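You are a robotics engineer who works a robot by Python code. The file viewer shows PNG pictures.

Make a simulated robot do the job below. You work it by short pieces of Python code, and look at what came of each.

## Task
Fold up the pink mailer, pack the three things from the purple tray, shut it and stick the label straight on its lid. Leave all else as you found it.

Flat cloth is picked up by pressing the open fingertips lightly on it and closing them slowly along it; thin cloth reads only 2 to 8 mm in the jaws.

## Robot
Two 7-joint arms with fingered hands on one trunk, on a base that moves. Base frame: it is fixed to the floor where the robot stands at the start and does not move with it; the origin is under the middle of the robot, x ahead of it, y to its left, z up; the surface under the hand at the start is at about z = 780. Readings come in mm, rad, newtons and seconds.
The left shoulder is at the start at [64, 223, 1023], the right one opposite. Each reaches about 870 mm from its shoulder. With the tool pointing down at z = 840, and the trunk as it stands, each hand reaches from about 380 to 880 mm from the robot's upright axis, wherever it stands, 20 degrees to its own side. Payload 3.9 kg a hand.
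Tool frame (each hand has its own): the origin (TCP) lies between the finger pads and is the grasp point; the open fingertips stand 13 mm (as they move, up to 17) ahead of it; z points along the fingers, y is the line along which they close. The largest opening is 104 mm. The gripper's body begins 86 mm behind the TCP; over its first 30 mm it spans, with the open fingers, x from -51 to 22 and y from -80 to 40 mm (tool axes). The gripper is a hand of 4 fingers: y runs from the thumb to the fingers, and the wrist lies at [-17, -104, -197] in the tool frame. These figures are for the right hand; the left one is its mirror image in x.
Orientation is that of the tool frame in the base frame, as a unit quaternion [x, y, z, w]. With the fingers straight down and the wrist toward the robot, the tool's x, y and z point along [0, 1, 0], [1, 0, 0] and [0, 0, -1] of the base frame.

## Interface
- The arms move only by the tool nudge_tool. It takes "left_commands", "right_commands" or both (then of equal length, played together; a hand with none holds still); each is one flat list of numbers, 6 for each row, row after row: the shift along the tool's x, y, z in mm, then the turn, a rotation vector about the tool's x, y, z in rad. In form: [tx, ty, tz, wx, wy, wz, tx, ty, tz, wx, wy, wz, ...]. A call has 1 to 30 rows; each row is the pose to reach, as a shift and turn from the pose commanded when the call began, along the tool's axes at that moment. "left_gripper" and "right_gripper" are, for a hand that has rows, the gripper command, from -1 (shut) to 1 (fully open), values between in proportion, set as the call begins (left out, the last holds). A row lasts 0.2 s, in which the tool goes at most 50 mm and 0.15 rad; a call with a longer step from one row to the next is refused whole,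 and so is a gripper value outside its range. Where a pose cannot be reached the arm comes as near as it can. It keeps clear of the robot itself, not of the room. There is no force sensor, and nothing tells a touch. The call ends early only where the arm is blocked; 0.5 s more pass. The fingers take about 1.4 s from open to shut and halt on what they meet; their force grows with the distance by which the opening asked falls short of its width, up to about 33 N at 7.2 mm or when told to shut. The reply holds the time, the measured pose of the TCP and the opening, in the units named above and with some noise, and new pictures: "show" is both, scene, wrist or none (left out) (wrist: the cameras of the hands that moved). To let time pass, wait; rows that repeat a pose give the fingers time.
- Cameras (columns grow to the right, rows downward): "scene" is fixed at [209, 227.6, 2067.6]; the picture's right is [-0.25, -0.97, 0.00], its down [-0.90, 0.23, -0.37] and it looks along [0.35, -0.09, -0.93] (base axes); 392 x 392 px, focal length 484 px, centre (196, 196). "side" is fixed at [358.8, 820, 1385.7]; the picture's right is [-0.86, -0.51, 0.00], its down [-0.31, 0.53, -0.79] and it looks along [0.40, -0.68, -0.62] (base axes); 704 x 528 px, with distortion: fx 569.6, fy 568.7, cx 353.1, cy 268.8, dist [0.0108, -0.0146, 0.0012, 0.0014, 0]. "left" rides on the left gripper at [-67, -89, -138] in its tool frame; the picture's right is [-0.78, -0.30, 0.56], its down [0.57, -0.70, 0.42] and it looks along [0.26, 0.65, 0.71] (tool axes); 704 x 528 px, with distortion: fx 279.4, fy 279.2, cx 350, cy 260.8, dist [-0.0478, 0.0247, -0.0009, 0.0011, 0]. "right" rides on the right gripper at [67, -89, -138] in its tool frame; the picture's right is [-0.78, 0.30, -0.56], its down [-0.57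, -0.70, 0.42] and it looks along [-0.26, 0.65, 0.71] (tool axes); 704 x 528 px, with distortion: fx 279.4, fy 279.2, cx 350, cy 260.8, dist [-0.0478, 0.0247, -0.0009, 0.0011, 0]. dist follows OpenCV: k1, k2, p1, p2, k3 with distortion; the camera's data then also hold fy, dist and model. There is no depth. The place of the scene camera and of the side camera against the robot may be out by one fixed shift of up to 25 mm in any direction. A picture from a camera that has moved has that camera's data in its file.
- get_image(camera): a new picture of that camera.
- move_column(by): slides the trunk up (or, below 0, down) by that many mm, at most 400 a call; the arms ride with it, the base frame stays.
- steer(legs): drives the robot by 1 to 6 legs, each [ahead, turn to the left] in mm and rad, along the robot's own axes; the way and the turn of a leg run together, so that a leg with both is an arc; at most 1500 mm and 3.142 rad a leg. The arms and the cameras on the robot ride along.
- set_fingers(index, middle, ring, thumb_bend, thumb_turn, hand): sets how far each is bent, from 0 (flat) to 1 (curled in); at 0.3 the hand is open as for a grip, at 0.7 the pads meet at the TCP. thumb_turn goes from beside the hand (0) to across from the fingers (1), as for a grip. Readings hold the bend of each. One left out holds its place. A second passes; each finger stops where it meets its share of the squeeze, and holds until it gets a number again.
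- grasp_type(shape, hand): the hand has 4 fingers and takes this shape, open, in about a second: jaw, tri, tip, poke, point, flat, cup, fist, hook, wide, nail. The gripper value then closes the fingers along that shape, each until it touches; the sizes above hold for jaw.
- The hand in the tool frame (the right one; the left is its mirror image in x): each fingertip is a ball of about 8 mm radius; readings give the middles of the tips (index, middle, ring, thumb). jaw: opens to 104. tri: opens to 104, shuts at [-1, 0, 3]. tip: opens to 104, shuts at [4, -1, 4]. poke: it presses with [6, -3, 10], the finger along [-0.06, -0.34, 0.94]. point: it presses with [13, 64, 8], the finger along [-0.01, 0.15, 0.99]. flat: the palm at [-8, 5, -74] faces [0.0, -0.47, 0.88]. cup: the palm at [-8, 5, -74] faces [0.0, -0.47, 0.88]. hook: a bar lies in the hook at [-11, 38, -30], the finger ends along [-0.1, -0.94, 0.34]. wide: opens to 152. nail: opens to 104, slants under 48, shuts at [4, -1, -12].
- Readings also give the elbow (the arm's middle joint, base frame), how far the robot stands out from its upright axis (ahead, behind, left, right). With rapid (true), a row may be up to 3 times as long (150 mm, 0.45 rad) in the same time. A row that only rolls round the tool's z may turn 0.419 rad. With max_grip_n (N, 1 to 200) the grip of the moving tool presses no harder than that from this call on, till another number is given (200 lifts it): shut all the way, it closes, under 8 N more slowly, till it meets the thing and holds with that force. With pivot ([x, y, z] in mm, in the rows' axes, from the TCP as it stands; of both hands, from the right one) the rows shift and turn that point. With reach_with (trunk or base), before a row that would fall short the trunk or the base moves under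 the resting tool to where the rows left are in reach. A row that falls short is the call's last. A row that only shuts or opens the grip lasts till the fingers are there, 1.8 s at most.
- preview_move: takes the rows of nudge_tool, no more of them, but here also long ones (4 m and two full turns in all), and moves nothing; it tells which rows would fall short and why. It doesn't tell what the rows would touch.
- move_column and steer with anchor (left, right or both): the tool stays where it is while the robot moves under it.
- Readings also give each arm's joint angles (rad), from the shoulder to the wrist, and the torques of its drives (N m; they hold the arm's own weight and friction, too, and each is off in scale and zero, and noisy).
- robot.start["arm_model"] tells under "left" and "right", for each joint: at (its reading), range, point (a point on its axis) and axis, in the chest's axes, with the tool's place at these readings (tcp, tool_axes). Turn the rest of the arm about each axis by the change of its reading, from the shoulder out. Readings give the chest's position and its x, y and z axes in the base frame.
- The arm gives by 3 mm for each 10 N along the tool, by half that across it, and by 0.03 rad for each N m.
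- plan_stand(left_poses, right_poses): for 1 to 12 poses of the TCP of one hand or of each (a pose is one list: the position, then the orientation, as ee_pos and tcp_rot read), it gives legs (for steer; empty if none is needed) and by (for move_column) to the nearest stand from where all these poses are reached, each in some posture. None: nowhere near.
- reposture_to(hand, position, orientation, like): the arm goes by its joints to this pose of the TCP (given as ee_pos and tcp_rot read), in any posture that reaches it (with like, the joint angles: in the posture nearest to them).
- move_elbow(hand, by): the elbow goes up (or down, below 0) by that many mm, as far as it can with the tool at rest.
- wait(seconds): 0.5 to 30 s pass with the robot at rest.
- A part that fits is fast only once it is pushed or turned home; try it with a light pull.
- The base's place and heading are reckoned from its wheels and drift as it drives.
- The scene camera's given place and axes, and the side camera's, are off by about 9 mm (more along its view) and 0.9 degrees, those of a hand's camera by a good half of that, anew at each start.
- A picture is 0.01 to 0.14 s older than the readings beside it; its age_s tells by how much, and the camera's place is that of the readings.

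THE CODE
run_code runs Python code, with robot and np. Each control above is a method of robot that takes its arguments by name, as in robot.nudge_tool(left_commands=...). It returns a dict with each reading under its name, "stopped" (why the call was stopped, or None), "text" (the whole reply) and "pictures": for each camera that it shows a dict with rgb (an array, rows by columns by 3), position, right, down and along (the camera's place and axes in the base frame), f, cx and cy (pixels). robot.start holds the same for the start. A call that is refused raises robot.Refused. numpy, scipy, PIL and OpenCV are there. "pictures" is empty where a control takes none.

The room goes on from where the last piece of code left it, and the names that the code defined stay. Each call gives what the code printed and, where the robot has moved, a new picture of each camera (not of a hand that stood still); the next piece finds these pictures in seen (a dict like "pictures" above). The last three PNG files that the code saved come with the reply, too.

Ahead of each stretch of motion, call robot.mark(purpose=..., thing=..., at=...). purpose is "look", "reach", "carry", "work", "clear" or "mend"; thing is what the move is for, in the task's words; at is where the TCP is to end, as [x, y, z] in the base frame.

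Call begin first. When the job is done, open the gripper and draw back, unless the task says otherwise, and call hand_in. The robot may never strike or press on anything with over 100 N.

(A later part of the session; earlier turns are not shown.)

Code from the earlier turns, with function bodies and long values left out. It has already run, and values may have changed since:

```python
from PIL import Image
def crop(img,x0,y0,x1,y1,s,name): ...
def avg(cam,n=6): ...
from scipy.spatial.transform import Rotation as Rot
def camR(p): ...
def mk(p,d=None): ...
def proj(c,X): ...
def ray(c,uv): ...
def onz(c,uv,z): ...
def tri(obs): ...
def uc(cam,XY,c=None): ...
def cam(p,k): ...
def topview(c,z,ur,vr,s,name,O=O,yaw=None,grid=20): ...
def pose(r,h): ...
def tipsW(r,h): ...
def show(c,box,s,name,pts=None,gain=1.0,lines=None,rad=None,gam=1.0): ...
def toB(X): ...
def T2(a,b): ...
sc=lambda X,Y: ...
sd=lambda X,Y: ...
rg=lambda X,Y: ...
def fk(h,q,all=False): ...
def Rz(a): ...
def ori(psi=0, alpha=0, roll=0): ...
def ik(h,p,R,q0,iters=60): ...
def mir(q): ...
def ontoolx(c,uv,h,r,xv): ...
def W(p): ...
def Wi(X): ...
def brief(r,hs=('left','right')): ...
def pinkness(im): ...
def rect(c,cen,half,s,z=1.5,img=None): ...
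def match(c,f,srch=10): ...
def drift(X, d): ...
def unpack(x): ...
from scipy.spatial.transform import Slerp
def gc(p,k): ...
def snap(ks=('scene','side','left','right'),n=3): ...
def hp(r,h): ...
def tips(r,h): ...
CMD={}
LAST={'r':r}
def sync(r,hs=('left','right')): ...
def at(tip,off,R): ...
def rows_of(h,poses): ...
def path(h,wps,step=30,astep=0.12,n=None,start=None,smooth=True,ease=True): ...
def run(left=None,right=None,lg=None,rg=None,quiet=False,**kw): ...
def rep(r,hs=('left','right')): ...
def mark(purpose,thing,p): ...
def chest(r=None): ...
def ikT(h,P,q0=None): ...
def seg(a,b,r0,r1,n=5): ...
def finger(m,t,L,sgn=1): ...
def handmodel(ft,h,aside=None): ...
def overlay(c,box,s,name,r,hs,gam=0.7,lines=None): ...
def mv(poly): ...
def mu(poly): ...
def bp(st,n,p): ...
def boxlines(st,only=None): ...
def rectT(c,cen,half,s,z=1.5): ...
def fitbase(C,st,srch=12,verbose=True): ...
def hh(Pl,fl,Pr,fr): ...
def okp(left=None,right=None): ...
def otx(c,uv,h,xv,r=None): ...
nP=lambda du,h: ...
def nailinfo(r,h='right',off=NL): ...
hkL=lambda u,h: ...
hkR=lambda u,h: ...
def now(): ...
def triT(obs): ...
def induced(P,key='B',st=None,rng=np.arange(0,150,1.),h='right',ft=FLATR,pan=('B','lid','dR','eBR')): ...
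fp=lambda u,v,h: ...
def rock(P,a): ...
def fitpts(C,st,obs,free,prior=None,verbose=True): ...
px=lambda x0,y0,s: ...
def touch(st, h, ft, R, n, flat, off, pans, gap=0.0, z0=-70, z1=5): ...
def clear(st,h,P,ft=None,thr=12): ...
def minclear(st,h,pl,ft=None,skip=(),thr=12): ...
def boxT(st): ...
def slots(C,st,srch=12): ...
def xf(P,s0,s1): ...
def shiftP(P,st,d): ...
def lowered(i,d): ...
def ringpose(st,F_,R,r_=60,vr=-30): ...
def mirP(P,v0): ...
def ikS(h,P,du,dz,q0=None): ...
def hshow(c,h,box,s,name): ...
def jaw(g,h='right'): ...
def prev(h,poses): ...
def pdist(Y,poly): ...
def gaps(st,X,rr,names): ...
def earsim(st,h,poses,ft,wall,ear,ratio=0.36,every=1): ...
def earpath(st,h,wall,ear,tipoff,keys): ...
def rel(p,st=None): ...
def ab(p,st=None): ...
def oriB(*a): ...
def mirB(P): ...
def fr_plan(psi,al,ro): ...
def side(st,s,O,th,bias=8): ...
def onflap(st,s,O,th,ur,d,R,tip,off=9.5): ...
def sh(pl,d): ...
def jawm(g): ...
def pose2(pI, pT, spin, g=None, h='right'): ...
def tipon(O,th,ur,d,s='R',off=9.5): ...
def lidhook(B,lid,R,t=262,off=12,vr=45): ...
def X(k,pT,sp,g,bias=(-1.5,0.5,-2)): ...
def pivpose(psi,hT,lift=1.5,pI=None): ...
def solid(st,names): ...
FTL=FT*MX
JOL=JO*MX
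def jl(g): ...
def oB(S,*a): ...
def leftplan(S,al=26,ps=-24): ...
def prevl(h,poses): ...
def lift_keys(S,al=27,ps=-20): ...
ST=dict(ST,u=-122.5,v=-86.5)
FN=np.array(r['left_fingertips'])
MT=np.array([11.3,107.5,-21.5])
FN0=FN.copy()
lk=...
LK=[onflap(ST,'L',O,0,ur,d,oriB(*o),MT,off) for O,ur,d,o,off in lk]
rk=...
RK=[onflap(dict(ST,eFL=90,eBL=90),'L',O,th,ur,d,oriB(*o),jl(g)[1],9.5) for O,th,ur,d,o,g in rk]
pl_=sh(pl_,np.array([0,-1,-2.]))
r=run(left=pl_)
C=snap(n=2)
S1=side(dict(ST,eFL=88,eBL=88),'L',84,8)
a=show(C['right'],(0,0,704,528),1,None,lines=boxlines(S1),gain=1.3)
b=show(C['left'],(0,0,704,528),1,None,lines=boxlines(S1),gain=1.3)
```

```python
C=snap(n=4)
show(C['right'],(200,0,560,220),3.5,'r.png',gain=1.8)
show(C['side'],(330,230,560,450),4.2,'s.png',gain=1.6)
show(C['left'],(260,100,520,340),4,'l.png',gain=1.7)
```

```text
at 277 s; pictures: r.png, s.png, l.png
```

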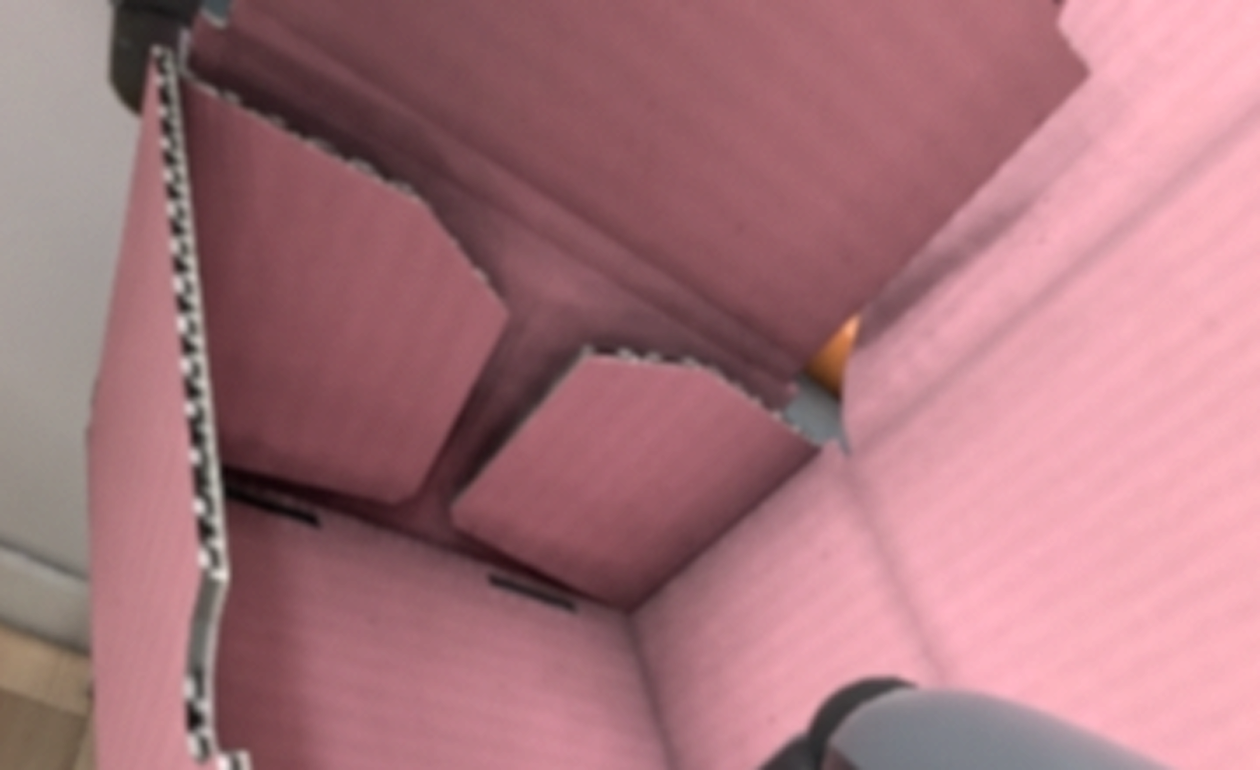

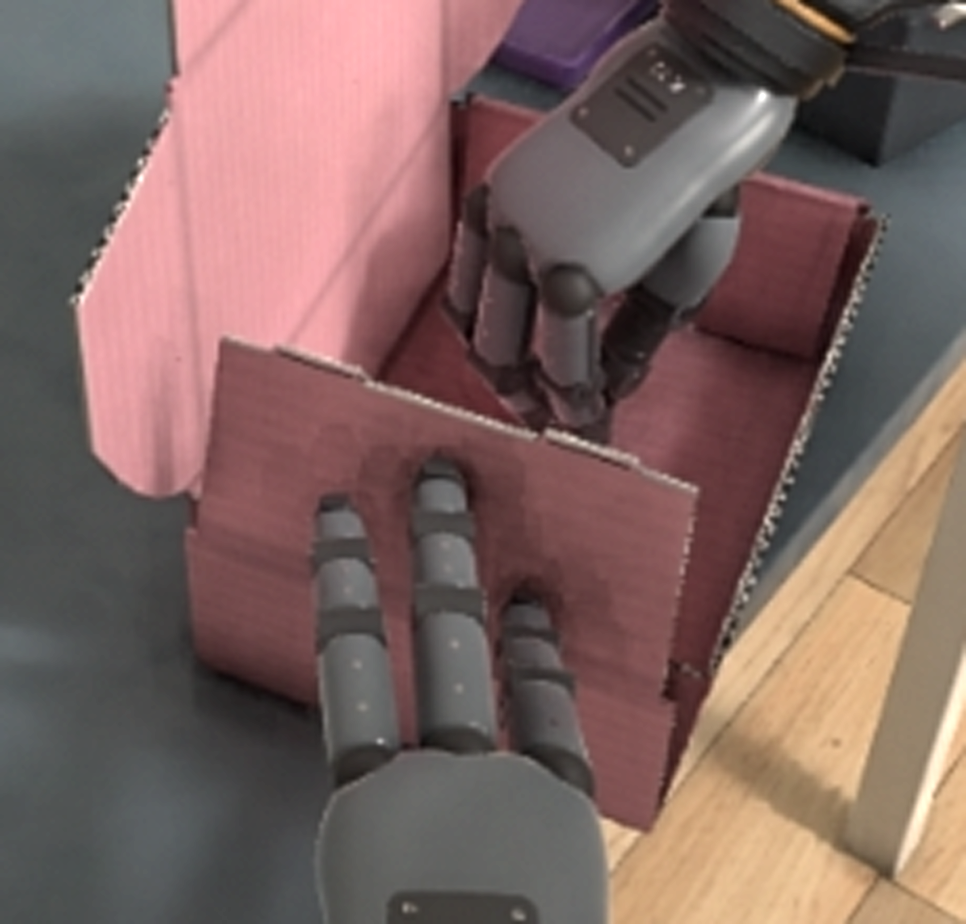

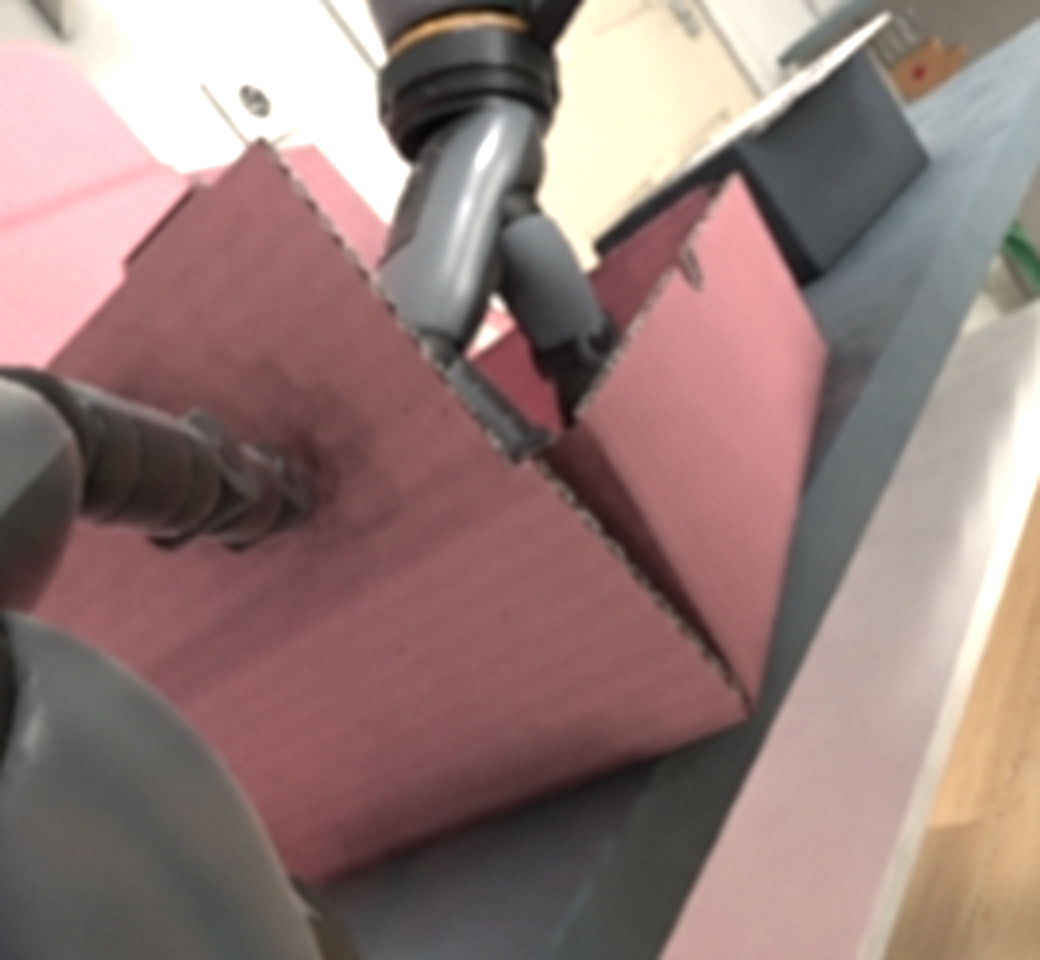

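```python
pr=px(200,0,3.5); ps=px(330,230,4.2); pl=px(260,100,4)
obs=[('right','base',(39.3,112.1),pr(532,592)),('right','iL',(68.5,270),pr(1088,72)),('right','eFL',(-130,185.5),pr(510,315)),('right','eBL',(130,185.5),pr(587,350)),('right','eFL',(-78,185.5),pr(405,503)),('right','eBL',(78,185.5),pr(452,522)),('right','B',(147,115),pr(825,445)),('right','F',(-147,115),pr(165,50)),('right','oL',(76,192),pr(785,400)),
('side','iL',(68.5,270),ps(222,340)),('side','iL',(-68.5,270),ps(696,490)),('side','oL',(76,192),ps(187,532)),('side','oL',(-76,192),ps(674,700)),('side','oL',(76,118),ps(198,657)),('side','oL',(-76,118),ps(650,830)),('side','F',(-147,-115),ps(882,217)),('side','dL',(263,171.5),ps(77,298)),('side','lid',(292,107),ps(175,78)),
('left','iL',(-68.5,270),pl(260,141)),('left','oL',(-76,192),pl(535,461)),('left','oL',(-76,118),pl(750,712)),('left','F',(-147,115),pl(578,417)),('left','F',(-147,-115),pl(735,174)),('left','F',(-74,-115),pl(828,352))]
S1=fitpts(C,S1,obs,['u','v','yaw','F','B','lid','eFL','eBL','oL','tL','iL'],prior={'tL':8,'iL':8})
print(rel(tips(r,'left'),S1),clear(S1,'left',hp(r,'left')))
```

```text
{'u': -124.7, 'v': -88.1, 'yaw': 12.9, 'F': 84.8, 'B': 83.6, 'lid': 2.6, 'eFL': 87.9, 'eBL': 89.8, 'oL': 80.3, 'tL': 7.7, 'iL': 6.3} res [2.3 1.2 0.7 1.5 0.7 3.7 1.3 1.3 3.2 2.  1.8 2.  0.9 0.6 0.2 0.3 2.1 2.6 1.  2.1 3.5 1.9 1.1 0.8]
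[[-33.2 141.5  96.9]
 [ -2.8 137.  130.5]
 [ 17.8 158.1 124.7]
 [-63.4 244.8  13. ]] {'tL': (11.4, 'i11', 'out'), 'iL': (0.4, 'm11', 'out')}
at 277 s; pictures: none, as the robot has not moved
```

```python
ST=dict(S1)
rk=[(82,16,-1,54,(-77,34,0),1),(87,26,-1,54,(-84,31,0),1),(90,42,-1,53,(-89,28,0),1),(90,62,-1,51,(-90,27,0),.6),(90,88,-1,49,(-90,31,0),.15)]
RK=[onflap(dict(ST,eFL=90,eBL=90),'L',O,th,ur,d,oriB(*o),jl(g)[1],9.5) for O,th,ur,d,o,g in rk]
BI=np.array([0,-2,-1.5])
pc=sh(path('left',[RK[0][1]],n=5,ease=False),0*BI); pc=[(P[0]+BI*(i+1)/5,P[1]) for i,P in enumerate(pc)]
print(rel(CMD['left'][0]),rel(pc[-1][0]),clear(RK[0][0],'left',RK[0][1],JOL,10))
if okp(left=pc+[P for S,P in RK[1:]]):
    mark('work','pink mailer: roll the left inner wall over',pc[-1][0])
    r=run(left=pc,lg=1); print(r['left_fingertips'],rel(tips(r,'left')))
    C=snap(n=1); S1=RK[0][0]
    a=show(C['right'],(0,0,704,528),1,None,lines=boxlines(S1),gain=1.3); b=show(C['side'],(0,0,704,528),1,None,lines=boxlines(S1),gain=1.3)
    Image.fromarray(np.hstack([a,b])).save('w.png')
```

```text
[-44.6 197.9  47.7] [-23.8 175.6 103.5] {'iL': (-5.2, 'i11', 'out')}
left tcp [-186.2   82.9  107.1] err [0.9 5.2 3.6] aerr [ 0.   0.2 -0.2] gap 94.4 q [ -6.  53. -27.  94. -46.  42.  74.] elb [-574.  353.  318.]
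    tips [[-174.1, 30.7, 139.5], [-154.2, 41.6, 136.6], [-133.1, 52.9, 140.0], [-207.3, 127.4, 72.9]] bend [0.3, 0.3, 0.29, 0.35, 0.98]
[[-11.9, 61.4, 2.3], [10.8, 58.9, 4.0], [34.7, 60.0, 0.6], [0.4, -60.0, 0.9]] [[-21.6 126.9 139.5]
 [  0.2 133.  136.6]
 [ 23.3 139.3 140. ]
 [-32.4 228.5  72.9]]
at 279 s; pictures: scene, left, side, w.png
```

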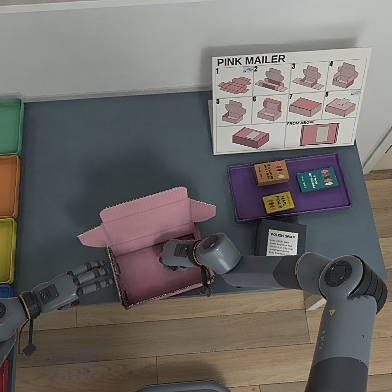

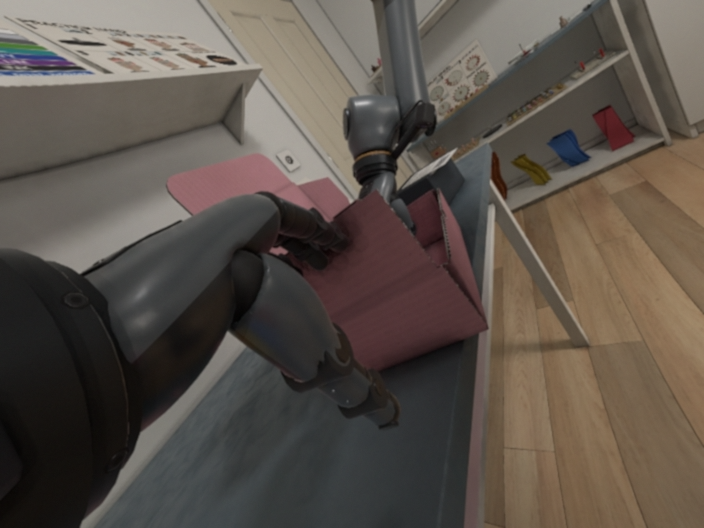

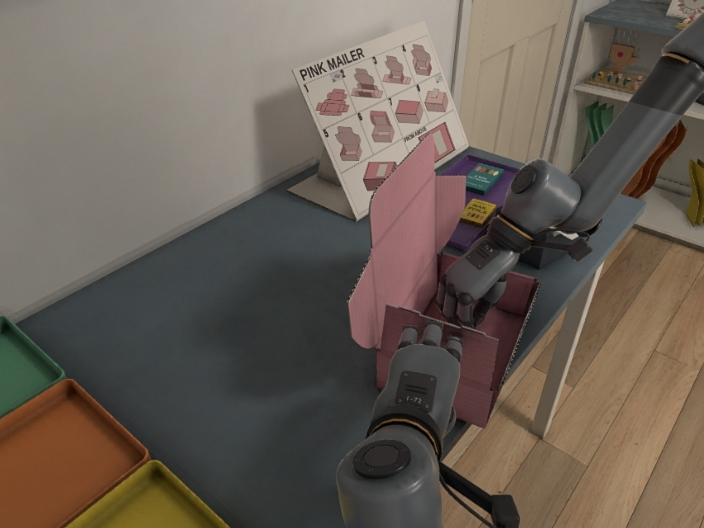

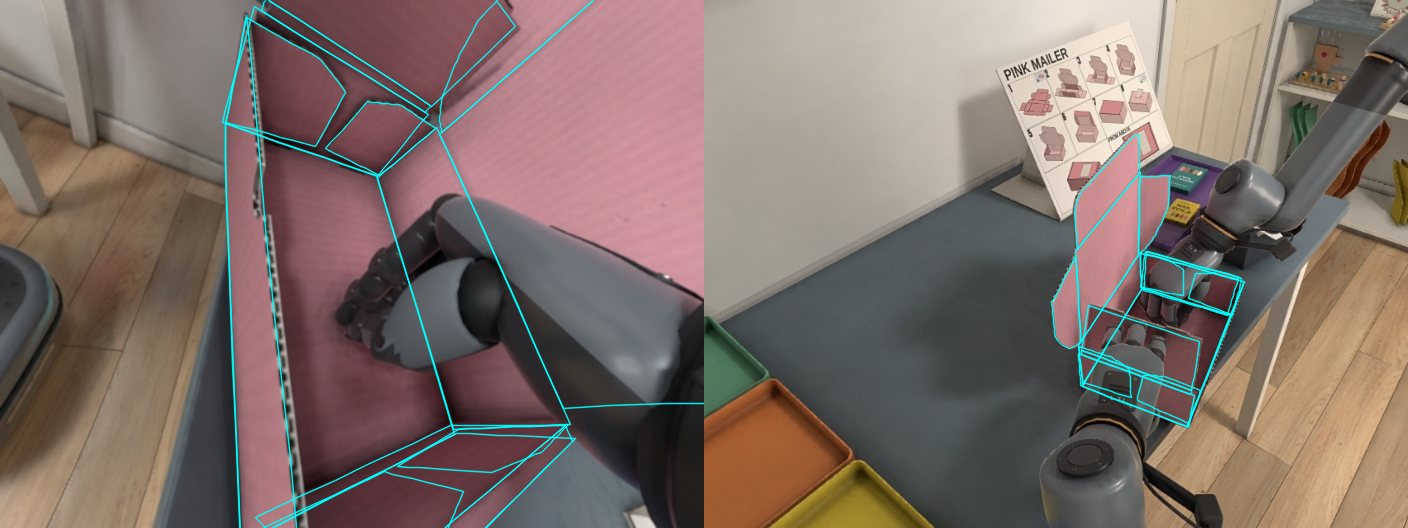

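```python
def rollrows(keys,BI):
    out=[]
    for O,th,ur,d,ps,al,g in keys:
        S,P=onflap(dict(ST,eFL=90,eBL=90),'L',O,th,ur,d,oriB(ps,al,0),jl(g)[1],9.5)
        print(th,'mid',rel(P[0]+P[1]@jl(g)[1]),'th',rel(P[0]+P[1]@jl(g)[3]),{k:v[:2] for k,v in clear(S,'left',P,jl(g),5).items()})
        out.append((P[0]+BI,P[1]))
    return out
BI=np.array([-0.5,-3.5,-3])
p1=rollrows([(84,19,-1,55,-80,33,1),(87,25,-1,55,-84,31.5,1),(89,33,-1,54,-87,30,1),(90,42,-1,53,-89,28,1),(90,50,-1,52,-90,27,1),(90,57,-1,51,-90,26,1)],BI)
p2=rollrows([(90,64,-1,50.5,-90,27,.73),(90,72,-1,50,-90,29,.46),(90,80,-1,49.5,-90,31,.2),(90,87,-1,49,-90,31,.15)],BI)
if okp(left=p1+p2):
    mark('work','pink mailer: roll the left inner wall over',p2[-1][0])
    r=run(left=p1,quiet=True); print(rel(tips(r,'left')))
    r=run(left=p2,lg=0.15); print(r['left_fingertips'],rel(tips(r,'left')))
    C=snap(n=2); S1=side(dict(ST,eFL=90,eBL=90),'L',90,87)
    a=show(C['right'],(0,0,704,528),1,None,lines=boxlines(S1),gain=1.3); b=show(C['left'],(0,0,704,528),1,None,lines=boxlines(S1),gain=1.3)
    Image.fromarray(np.hstack([a,b])).save('w.png'); show(C['right'],(200,0,560,220),3.5,'r.png',gain=2.2)
```

```text
19 mid [ -1.  121.6 136.2] th [-29.6 220.5  73.7] {'iL': (-4.0, 'i11')}
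25 mid [ -1.  108.2 135.2] th [-22.8 210.4  75.4] {'iL': (-2.3, 'i11')}
33 mid [ -1.   95.9 131.2] th [-17.5 200.7  74.1] {'iL': (-1.1, 'i11')}
42 mid [ -1.   86.2 125.9] th [-13.9 193.4  72.5] {'iL': (-0.4, 'i11')}
50 mid [ -1.   80.5 120.6] th [-12.  188.8  69.1] {'iL': (-0.0, 'i11')}
57 mid [ -1.   76.2 115.4] th [-12.  185.5  65.8] {'iL': (-0.0, 'i11')}
64 mid [ -1.   72.3 110. ] th [-12.  168.1  64.6] {'iL': (-0.0, 'm11')}
72 mid [ -1.   68.5 103.5] th [-12.  150.4  61.2] {'iL': (-0.0, 'm11')}
80 mid [-1.  65.7 96.6] th [-12.  134.4  58.1] {'iL': (-0.0, 'm11')}
87 mid [-1.  64.1 90.4] th [-12.  130.6  53.2] {'oL': (3.1, 't10'), 'iL': (0.0, 'm11')}
[[-24.2  79.  113.4]
 [ -1.3  74.9 114.8]
 [ 22.1  76.5 118.9]
 [-12.4 184.2  66.1]]
left tcp [-159.1    5.7   74.6] err [-0.3  4.   3.2] aerr [ 0.2 -0.   0.1] gap 57.6 q [ 12.  45. -41.  80. -52.  48.  76.] elb [-487.  320.  297.]
    tips [[-161.6, -28.0, 89.3], [-140.5, -25.6, 91.5], [-119.7, -18.9, 92.8], [-165.7, 34.5, 54.0]] bend [0.48, 0.46, 0.47, 0.49, 1.0]
[[-10.0, 35.3, 3.9], [11.1, 38.4, 3.3], [32.9, 37.5, 1.3], [0.1, -35.9, 2.5]] [[-22.6  66.8  89.3]
 [ -1.5  64.5  91.5]
 [ 20.3  66.3  92.8]
 [-12.5 128.7  54. ]]
at 284 s; pictures: scene, left, side, w.png, r.png
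```

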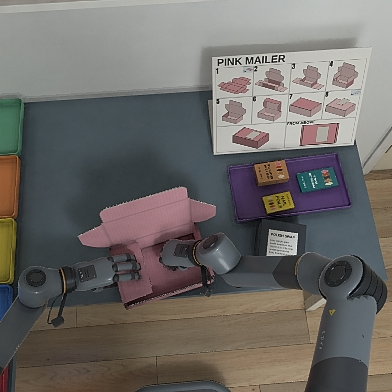

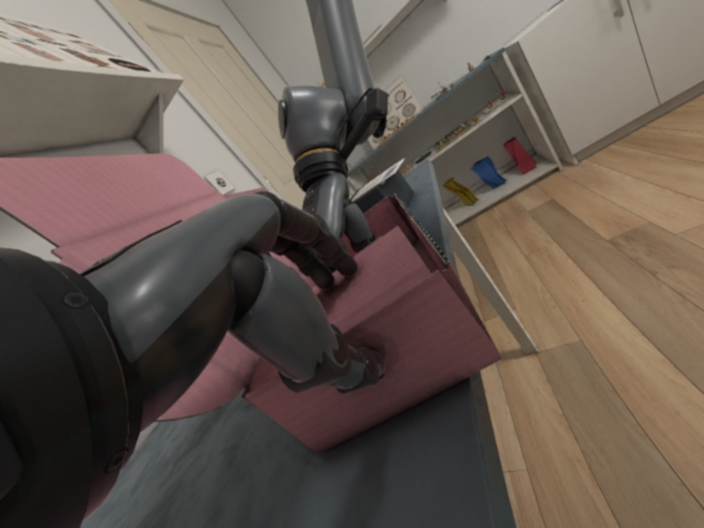

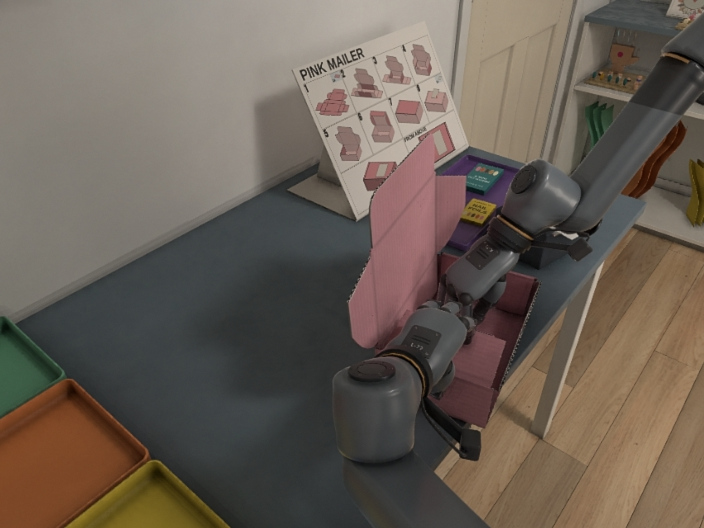

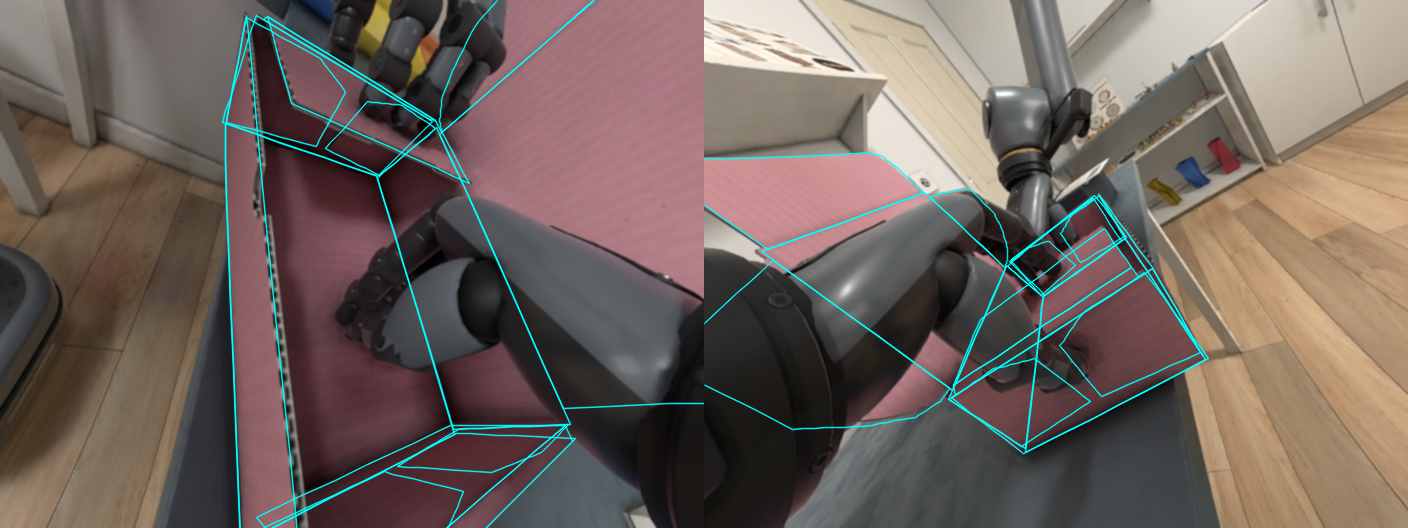

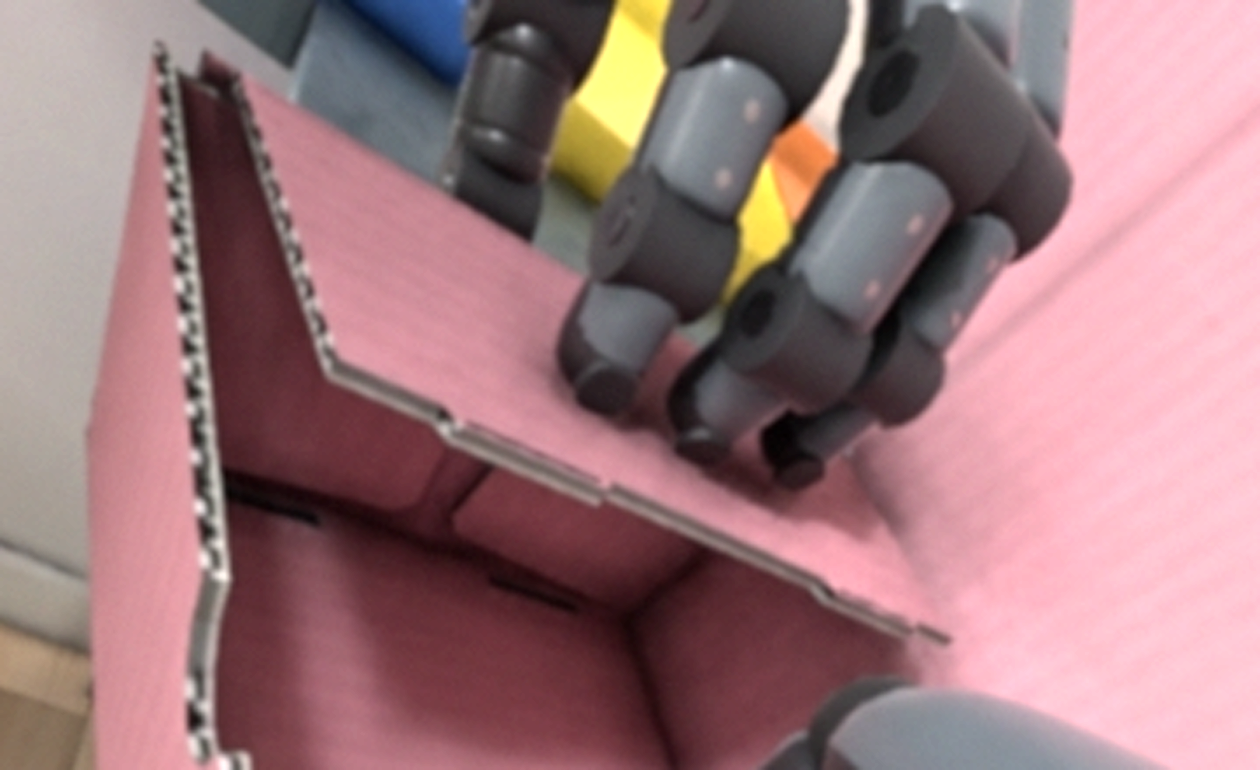

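```python
BI=np.array([0,-3.5,-3.5])
pA=rollrows([(90,96,-1,48.5,-90,31,.15),(90,105,-1,48,-90,30,.15)],BI)
pB=rollrows([(90,114,-1,47.5,-90,25,-.05),(90,123,-1,47,-90,20,-.15),(90,131,-1,47,-90,17,-.15)],BI)
pC=rollrows([(90,143,-1,46.5,-90,12,-.38),(90,158,-1,46,-90,7,-.6),(90,172,-1,45,-90,4,-.77),(90,180,-1,43,-90,3,-.83)],np.array([0,-2.5,-2.5]))
if okp(left=pA+pB+pC):
    mark('work','pink mailer: left inner wall down over the ears',pC[-1][0])
    r=run(left=pA,quiet=True); print(rel(tips(r,'left')))
    r=run(left=pB,lg=-0.15); print(r['left_fingertips'],rel(tips(r,'left')))
    C=snap(n=2); S1=side(dict(ST,eFL=90,eBL=90),'L',90,130)
    a=show(C['right'],(0,0,704,528),1,None,lines=boxlines(S1),gain=1.3); b=show(C['left'],(0,0,704,528),1,None,lines=boxlines(S1),gain=1.3)
    Image.fromarray(np.hstack([a,b])).save('w.png'); show(C['right'],(200,0,560,220),3.5,'r.png',gain=2.2)
```

```text
96 mid [-1.  63.  82.3] th [-12.  129.5  45.1] {'eFL': (5.0, 't10'), 'oL': (2.0, 't10'), 'iL': (0.0, 'm11')}
105 mid [-1.  63.1 74.2] th [-12.  130.2  38.1] {'oL': (2.7, 't10'), 'iL': (0.0, 'm11')}
114 mid [-1.  64.4 66.3] th [-12.  125.   40.4] {'eFL': (0.5, 't10'), 'oL': (-2.5, 't10'), 'iL': (0.0, 'm11')}
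123 mid [-1.  66.9 58.8] th [-12.  124.6  39.9] {'eFL': (0.1, 't10'), 'oL': (-2.9, 't10'), 'iL': (0.0, 'm11')}
131 mid [-1.  69.6 52.3] th [-12.  128.2  36.5] {'eFL': (3.7, 't10'), 'oL': (0.7, 't10'), 'iL': (0.0, 'm11')}
143 mid [-1.  75.5 43.9] th [-12.  123.7  35.4] {'eFL': (-0.8, 't10'), 'oL': (-3.8, 't10'), 'iL': (0.0, 'm11')}
158 mid [-1.  85.  35.3] th [-12.  122.4  32.1] {'eFL': (-2.1, 't10'), 'oL': (-5.1, 't10'), 'iL': (0.0, 'm11')}
172 mid [-1.  95.3 30.8] th [-12.  124.2  30. ] {'eFL': (-0.3, 't10'), 'oL': (-3.3, 't10'), 'iL': (0.0, 'm11')}
180 mid [ -1.  101.5  31. ] th [-12.  127.3  30.8] {'eFL': (2.8, 't10'), 'eBL': (3.8, 'r11'), 'oL': (-0.2, 't10'), 'iL': (-0.2, 'r11')}
[[-22.2  62.3  73.1]
 [ -1.4  62.4  72.9]
 [ 20.7  63.9  75.5]
 [-11.3 129.4  35.8]]
left tcp [-159.     4.    46.5] err [-0.5  1.4  2.6] aerr [-0.1 -0.1  0.1] gap 51.3 q [ 20.  49. -51.  81. -63.  41.  91.] elb [-454.  328.  323.]
    tips [[-160.8, -30.8, 52.9], [-140.2, -27.4, 52.7], [-121.2, -18.9, 55.0], [-166.3, 33.0, 33.8]] bend [0.49, 0.49, 0.51, 0.5, 1.0]
[[-9.6, 33.9, 3.8], [11.3, 35.1, 4.4], [31.7, 32.0, 1.0], [-0.5, -32.3, 3.3]] [[-22.4  63.9  52.9]
 [ -1.5  62.6  52.7]
 [ 18.8  66.6  55. ]
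 [-13.5 127.3  33.8]]
at 286 s; pictures: scene, left, side, w.png, r.png
```

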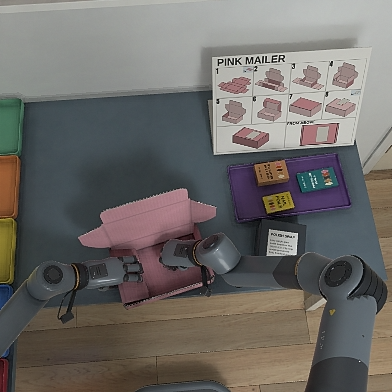

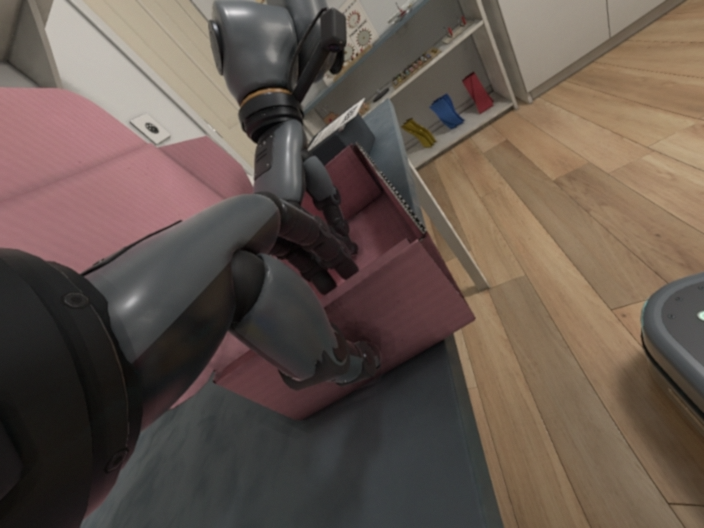

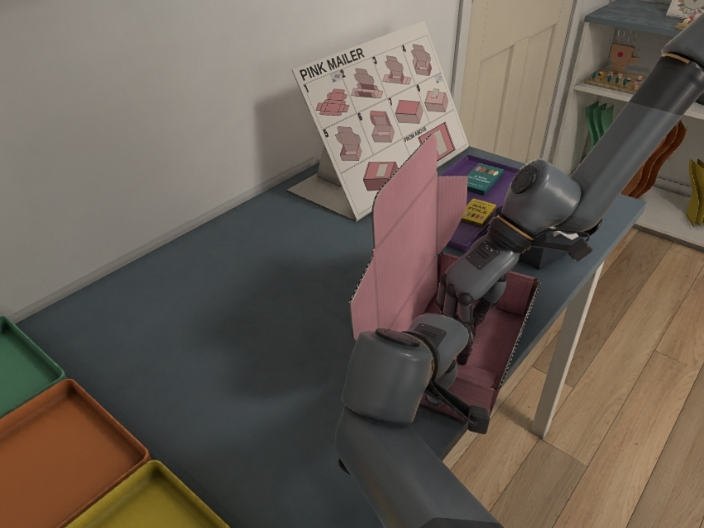

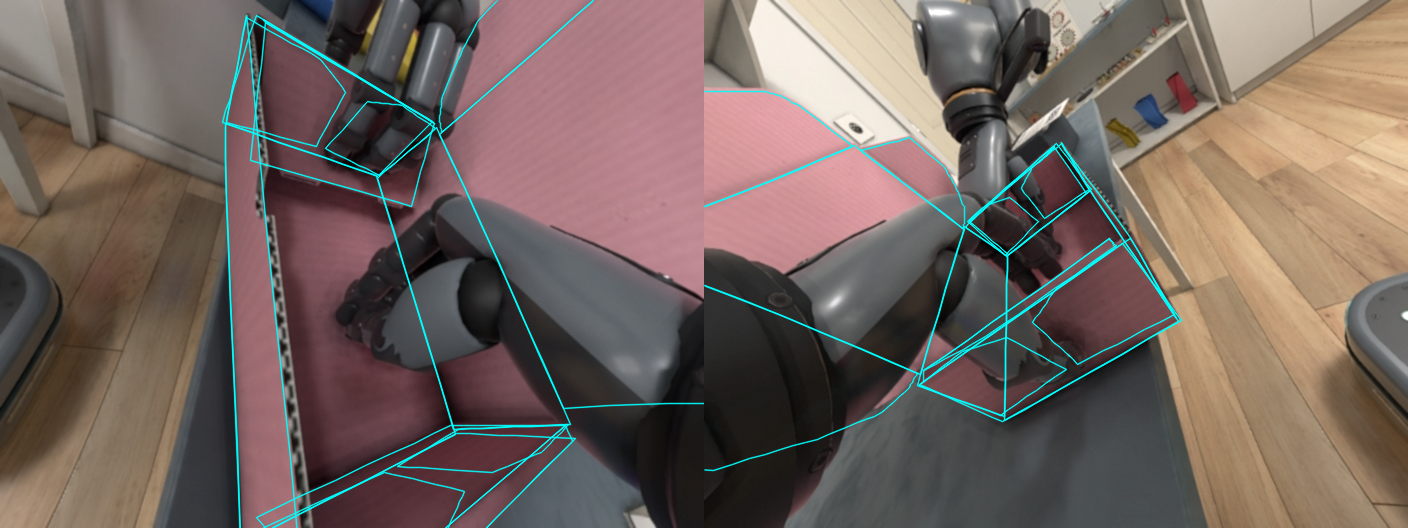

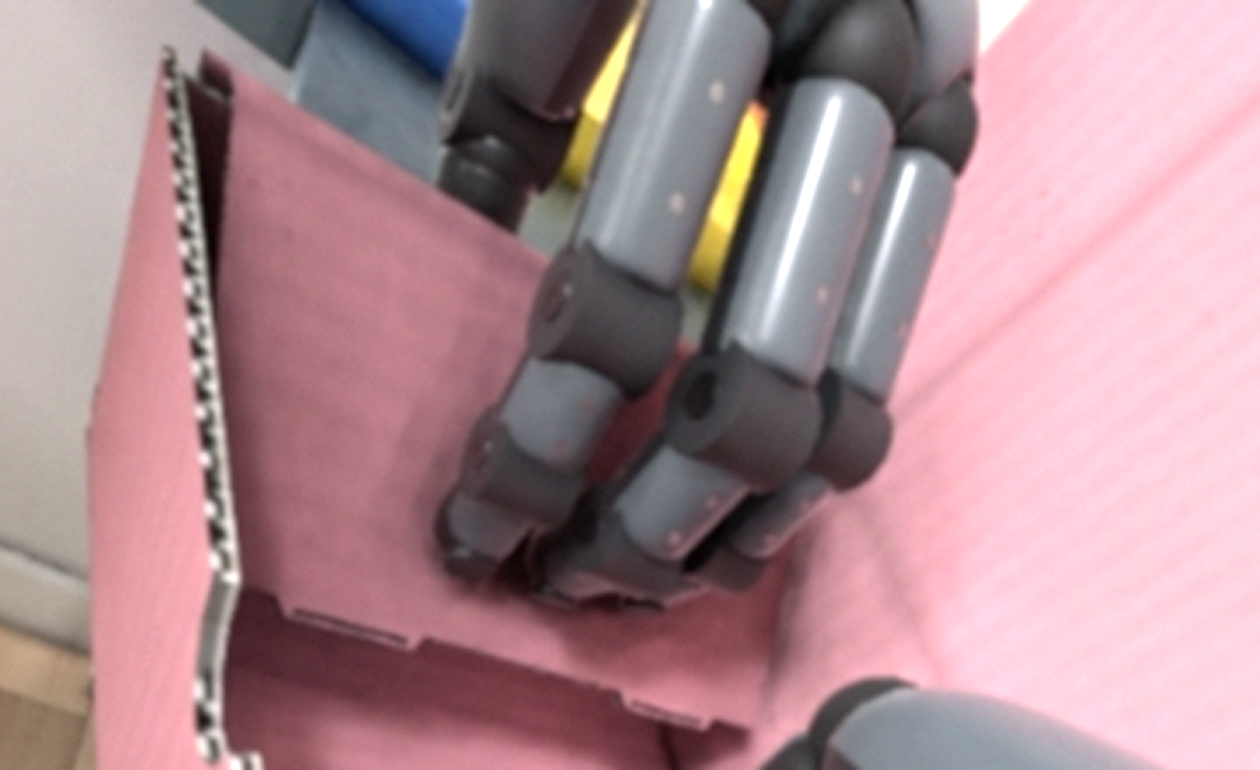

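```python
fin=(ab((-12,114.5,33))+[0,-2,-2],oriB(-91,3,0))
P0=CMD['left']; sl=Slerp([0,1],Rot.from_matrix([P0[1],fin[1]]))
pC=[(P0[0]+(fin[0]-P0[0])*np.array([s,s,t]),sl(t).as_matrix()) for s,t in ((.1,.2),(.25,.42),(.42,.62),(.6,.78),(.76,.9),(.9,.97),(1,1))]
if okp(left=pC):
    mark('work','pink mailer: left inner wall home',fin[0])
    r=run(left=pC,lg=-1,max_grip_n=200); print(r['left_fingertips'],rel(tips(r,'left')))
    C=snap(n=2); S1=side(dict(ST,eFL=90,eBL=90),'L',90,180)
    a=show(C['right'],(0,0,704,528),1,None,lines=boxlines(S1),gain=1.3); b=show(C['left'],(0,0,704,528),1,None,lines=boxlines(S1),gain=1.3)
    Image.fromarray(np.hstack([a,b])).save('w.png'); show(C['right'],(200,0,560,220),3.5,'r.png',gain=2.2)
```

```text
left tcp [-161.2   20.1   32.1] err [0.7 1.3 1.1] aerr [-0.1  0.   0.2] gap 29.4 q [ 31.  53. -61.  83. -76.  40. 109.] elb [-419.  333.  351.]
    tips [[-165.0, -3.4, 29.8], [-145.6, 0.8, 30.8], [-124.7, 1.3, 33.8], [-165.2, 34.2, 29.9]] bend [0.6, 0.59, 0.56, 0.61, 1.0]
[[-8.6, 22.1, 3.5], [11.2, 22.1, 2.5], [31.8, 26.1, -0.3], [-0.9, -14.7, 1.4]] [[-20.4  91.5  29.8]
 [ -0.6  91.3  30.8]
 [ 20.   87.2  33.8]
 [-12.1 128.3  29.9]]
at 288 s; pictures: scene, left, side, w.png, r.png
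```

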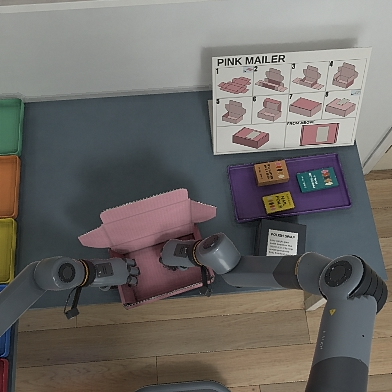

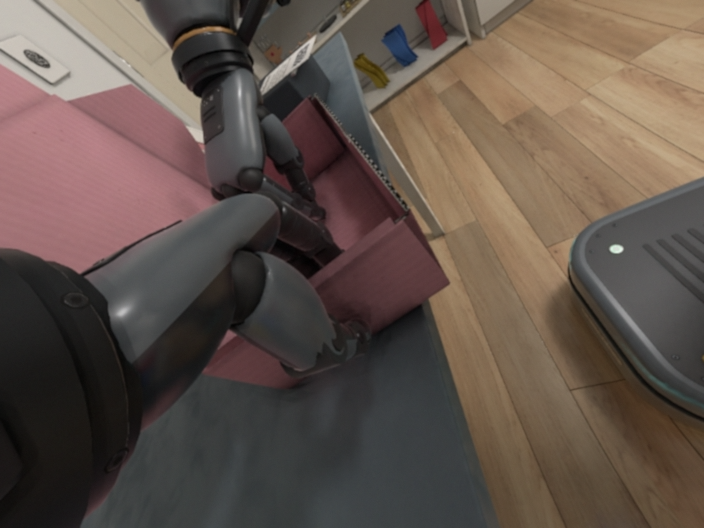

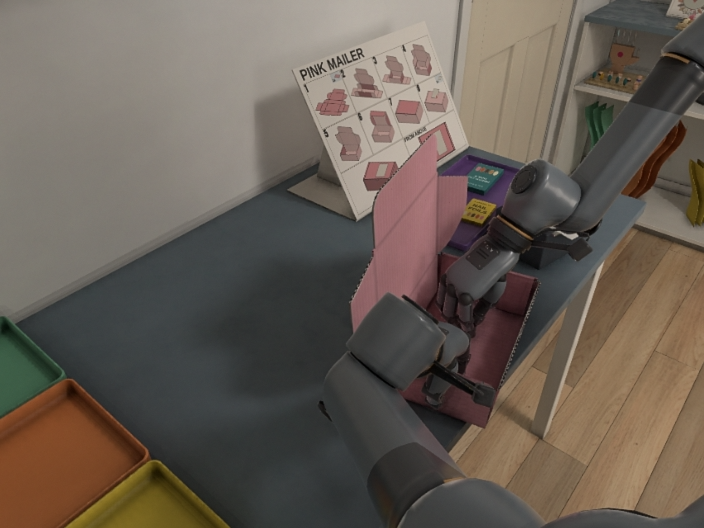

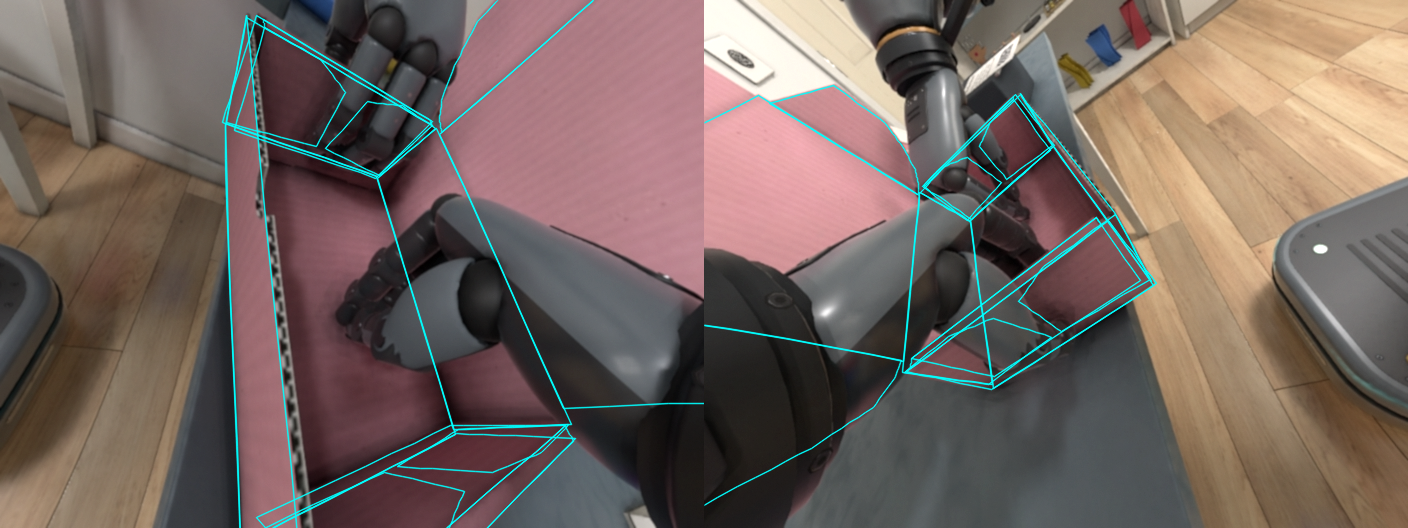

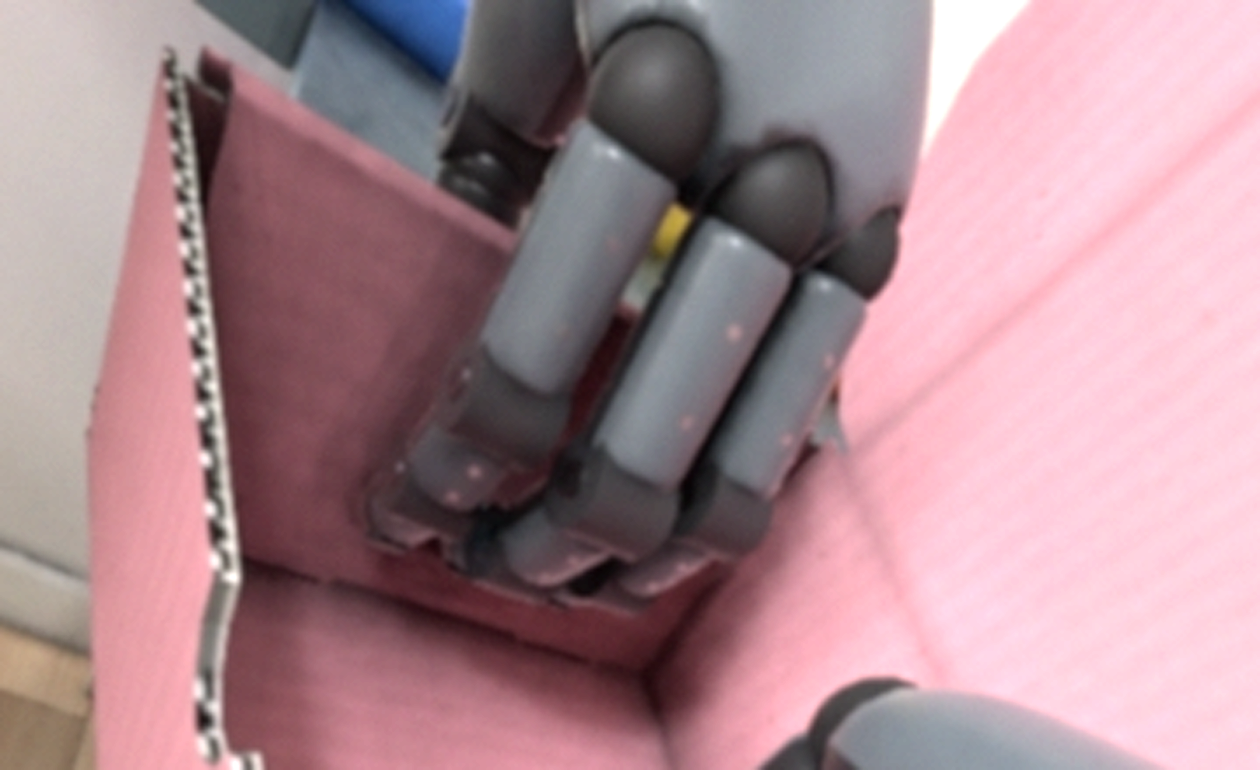

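```python
P0=CMD['left']; P1=(P0[0]+Rz(ST['yaw'])@[0,3,3.5],P0[1])
r=run(left=path('left',[P1],n=4),lg=-1); print(r['left_fingertips'],rel(tips(r,'left')))
C=snap(n=2); show(C['right'],(200,0,560,220),3.5,'r.png',gain=2.2)
```

```text
left tcp [-163.1   23.6   33.5] err [-0.5  1.8 -1. ] aerr [-0.   0.3  0.3] gap 17.9 q [ 31.  54. -61.  83. -76.  40. 109.] elb [-419.  334.  353.]
    tips [[-167.2, 7.8, 31.4], [-148.4, 10.7, 32.0], [-129.4, 13.6, 35.4], [-164.9, 31.8, 32.6]] bend [0.67, 0.66, 0.64, 0.63, 1.0]
[[-7.3, 14.4, 2.9], [11.7, 15.6, 2.3], [30.8, 16.9, -1.2], [0.0, -8.5, 0.5]] [[-20.  103.   31.4]
 [ -1.  101.6  32. ]
 [ 18.1 100.2  35.4]
 [-12.4 125.9  32.6]]
at 290 s; pictures: scene, left, side, r.png
```

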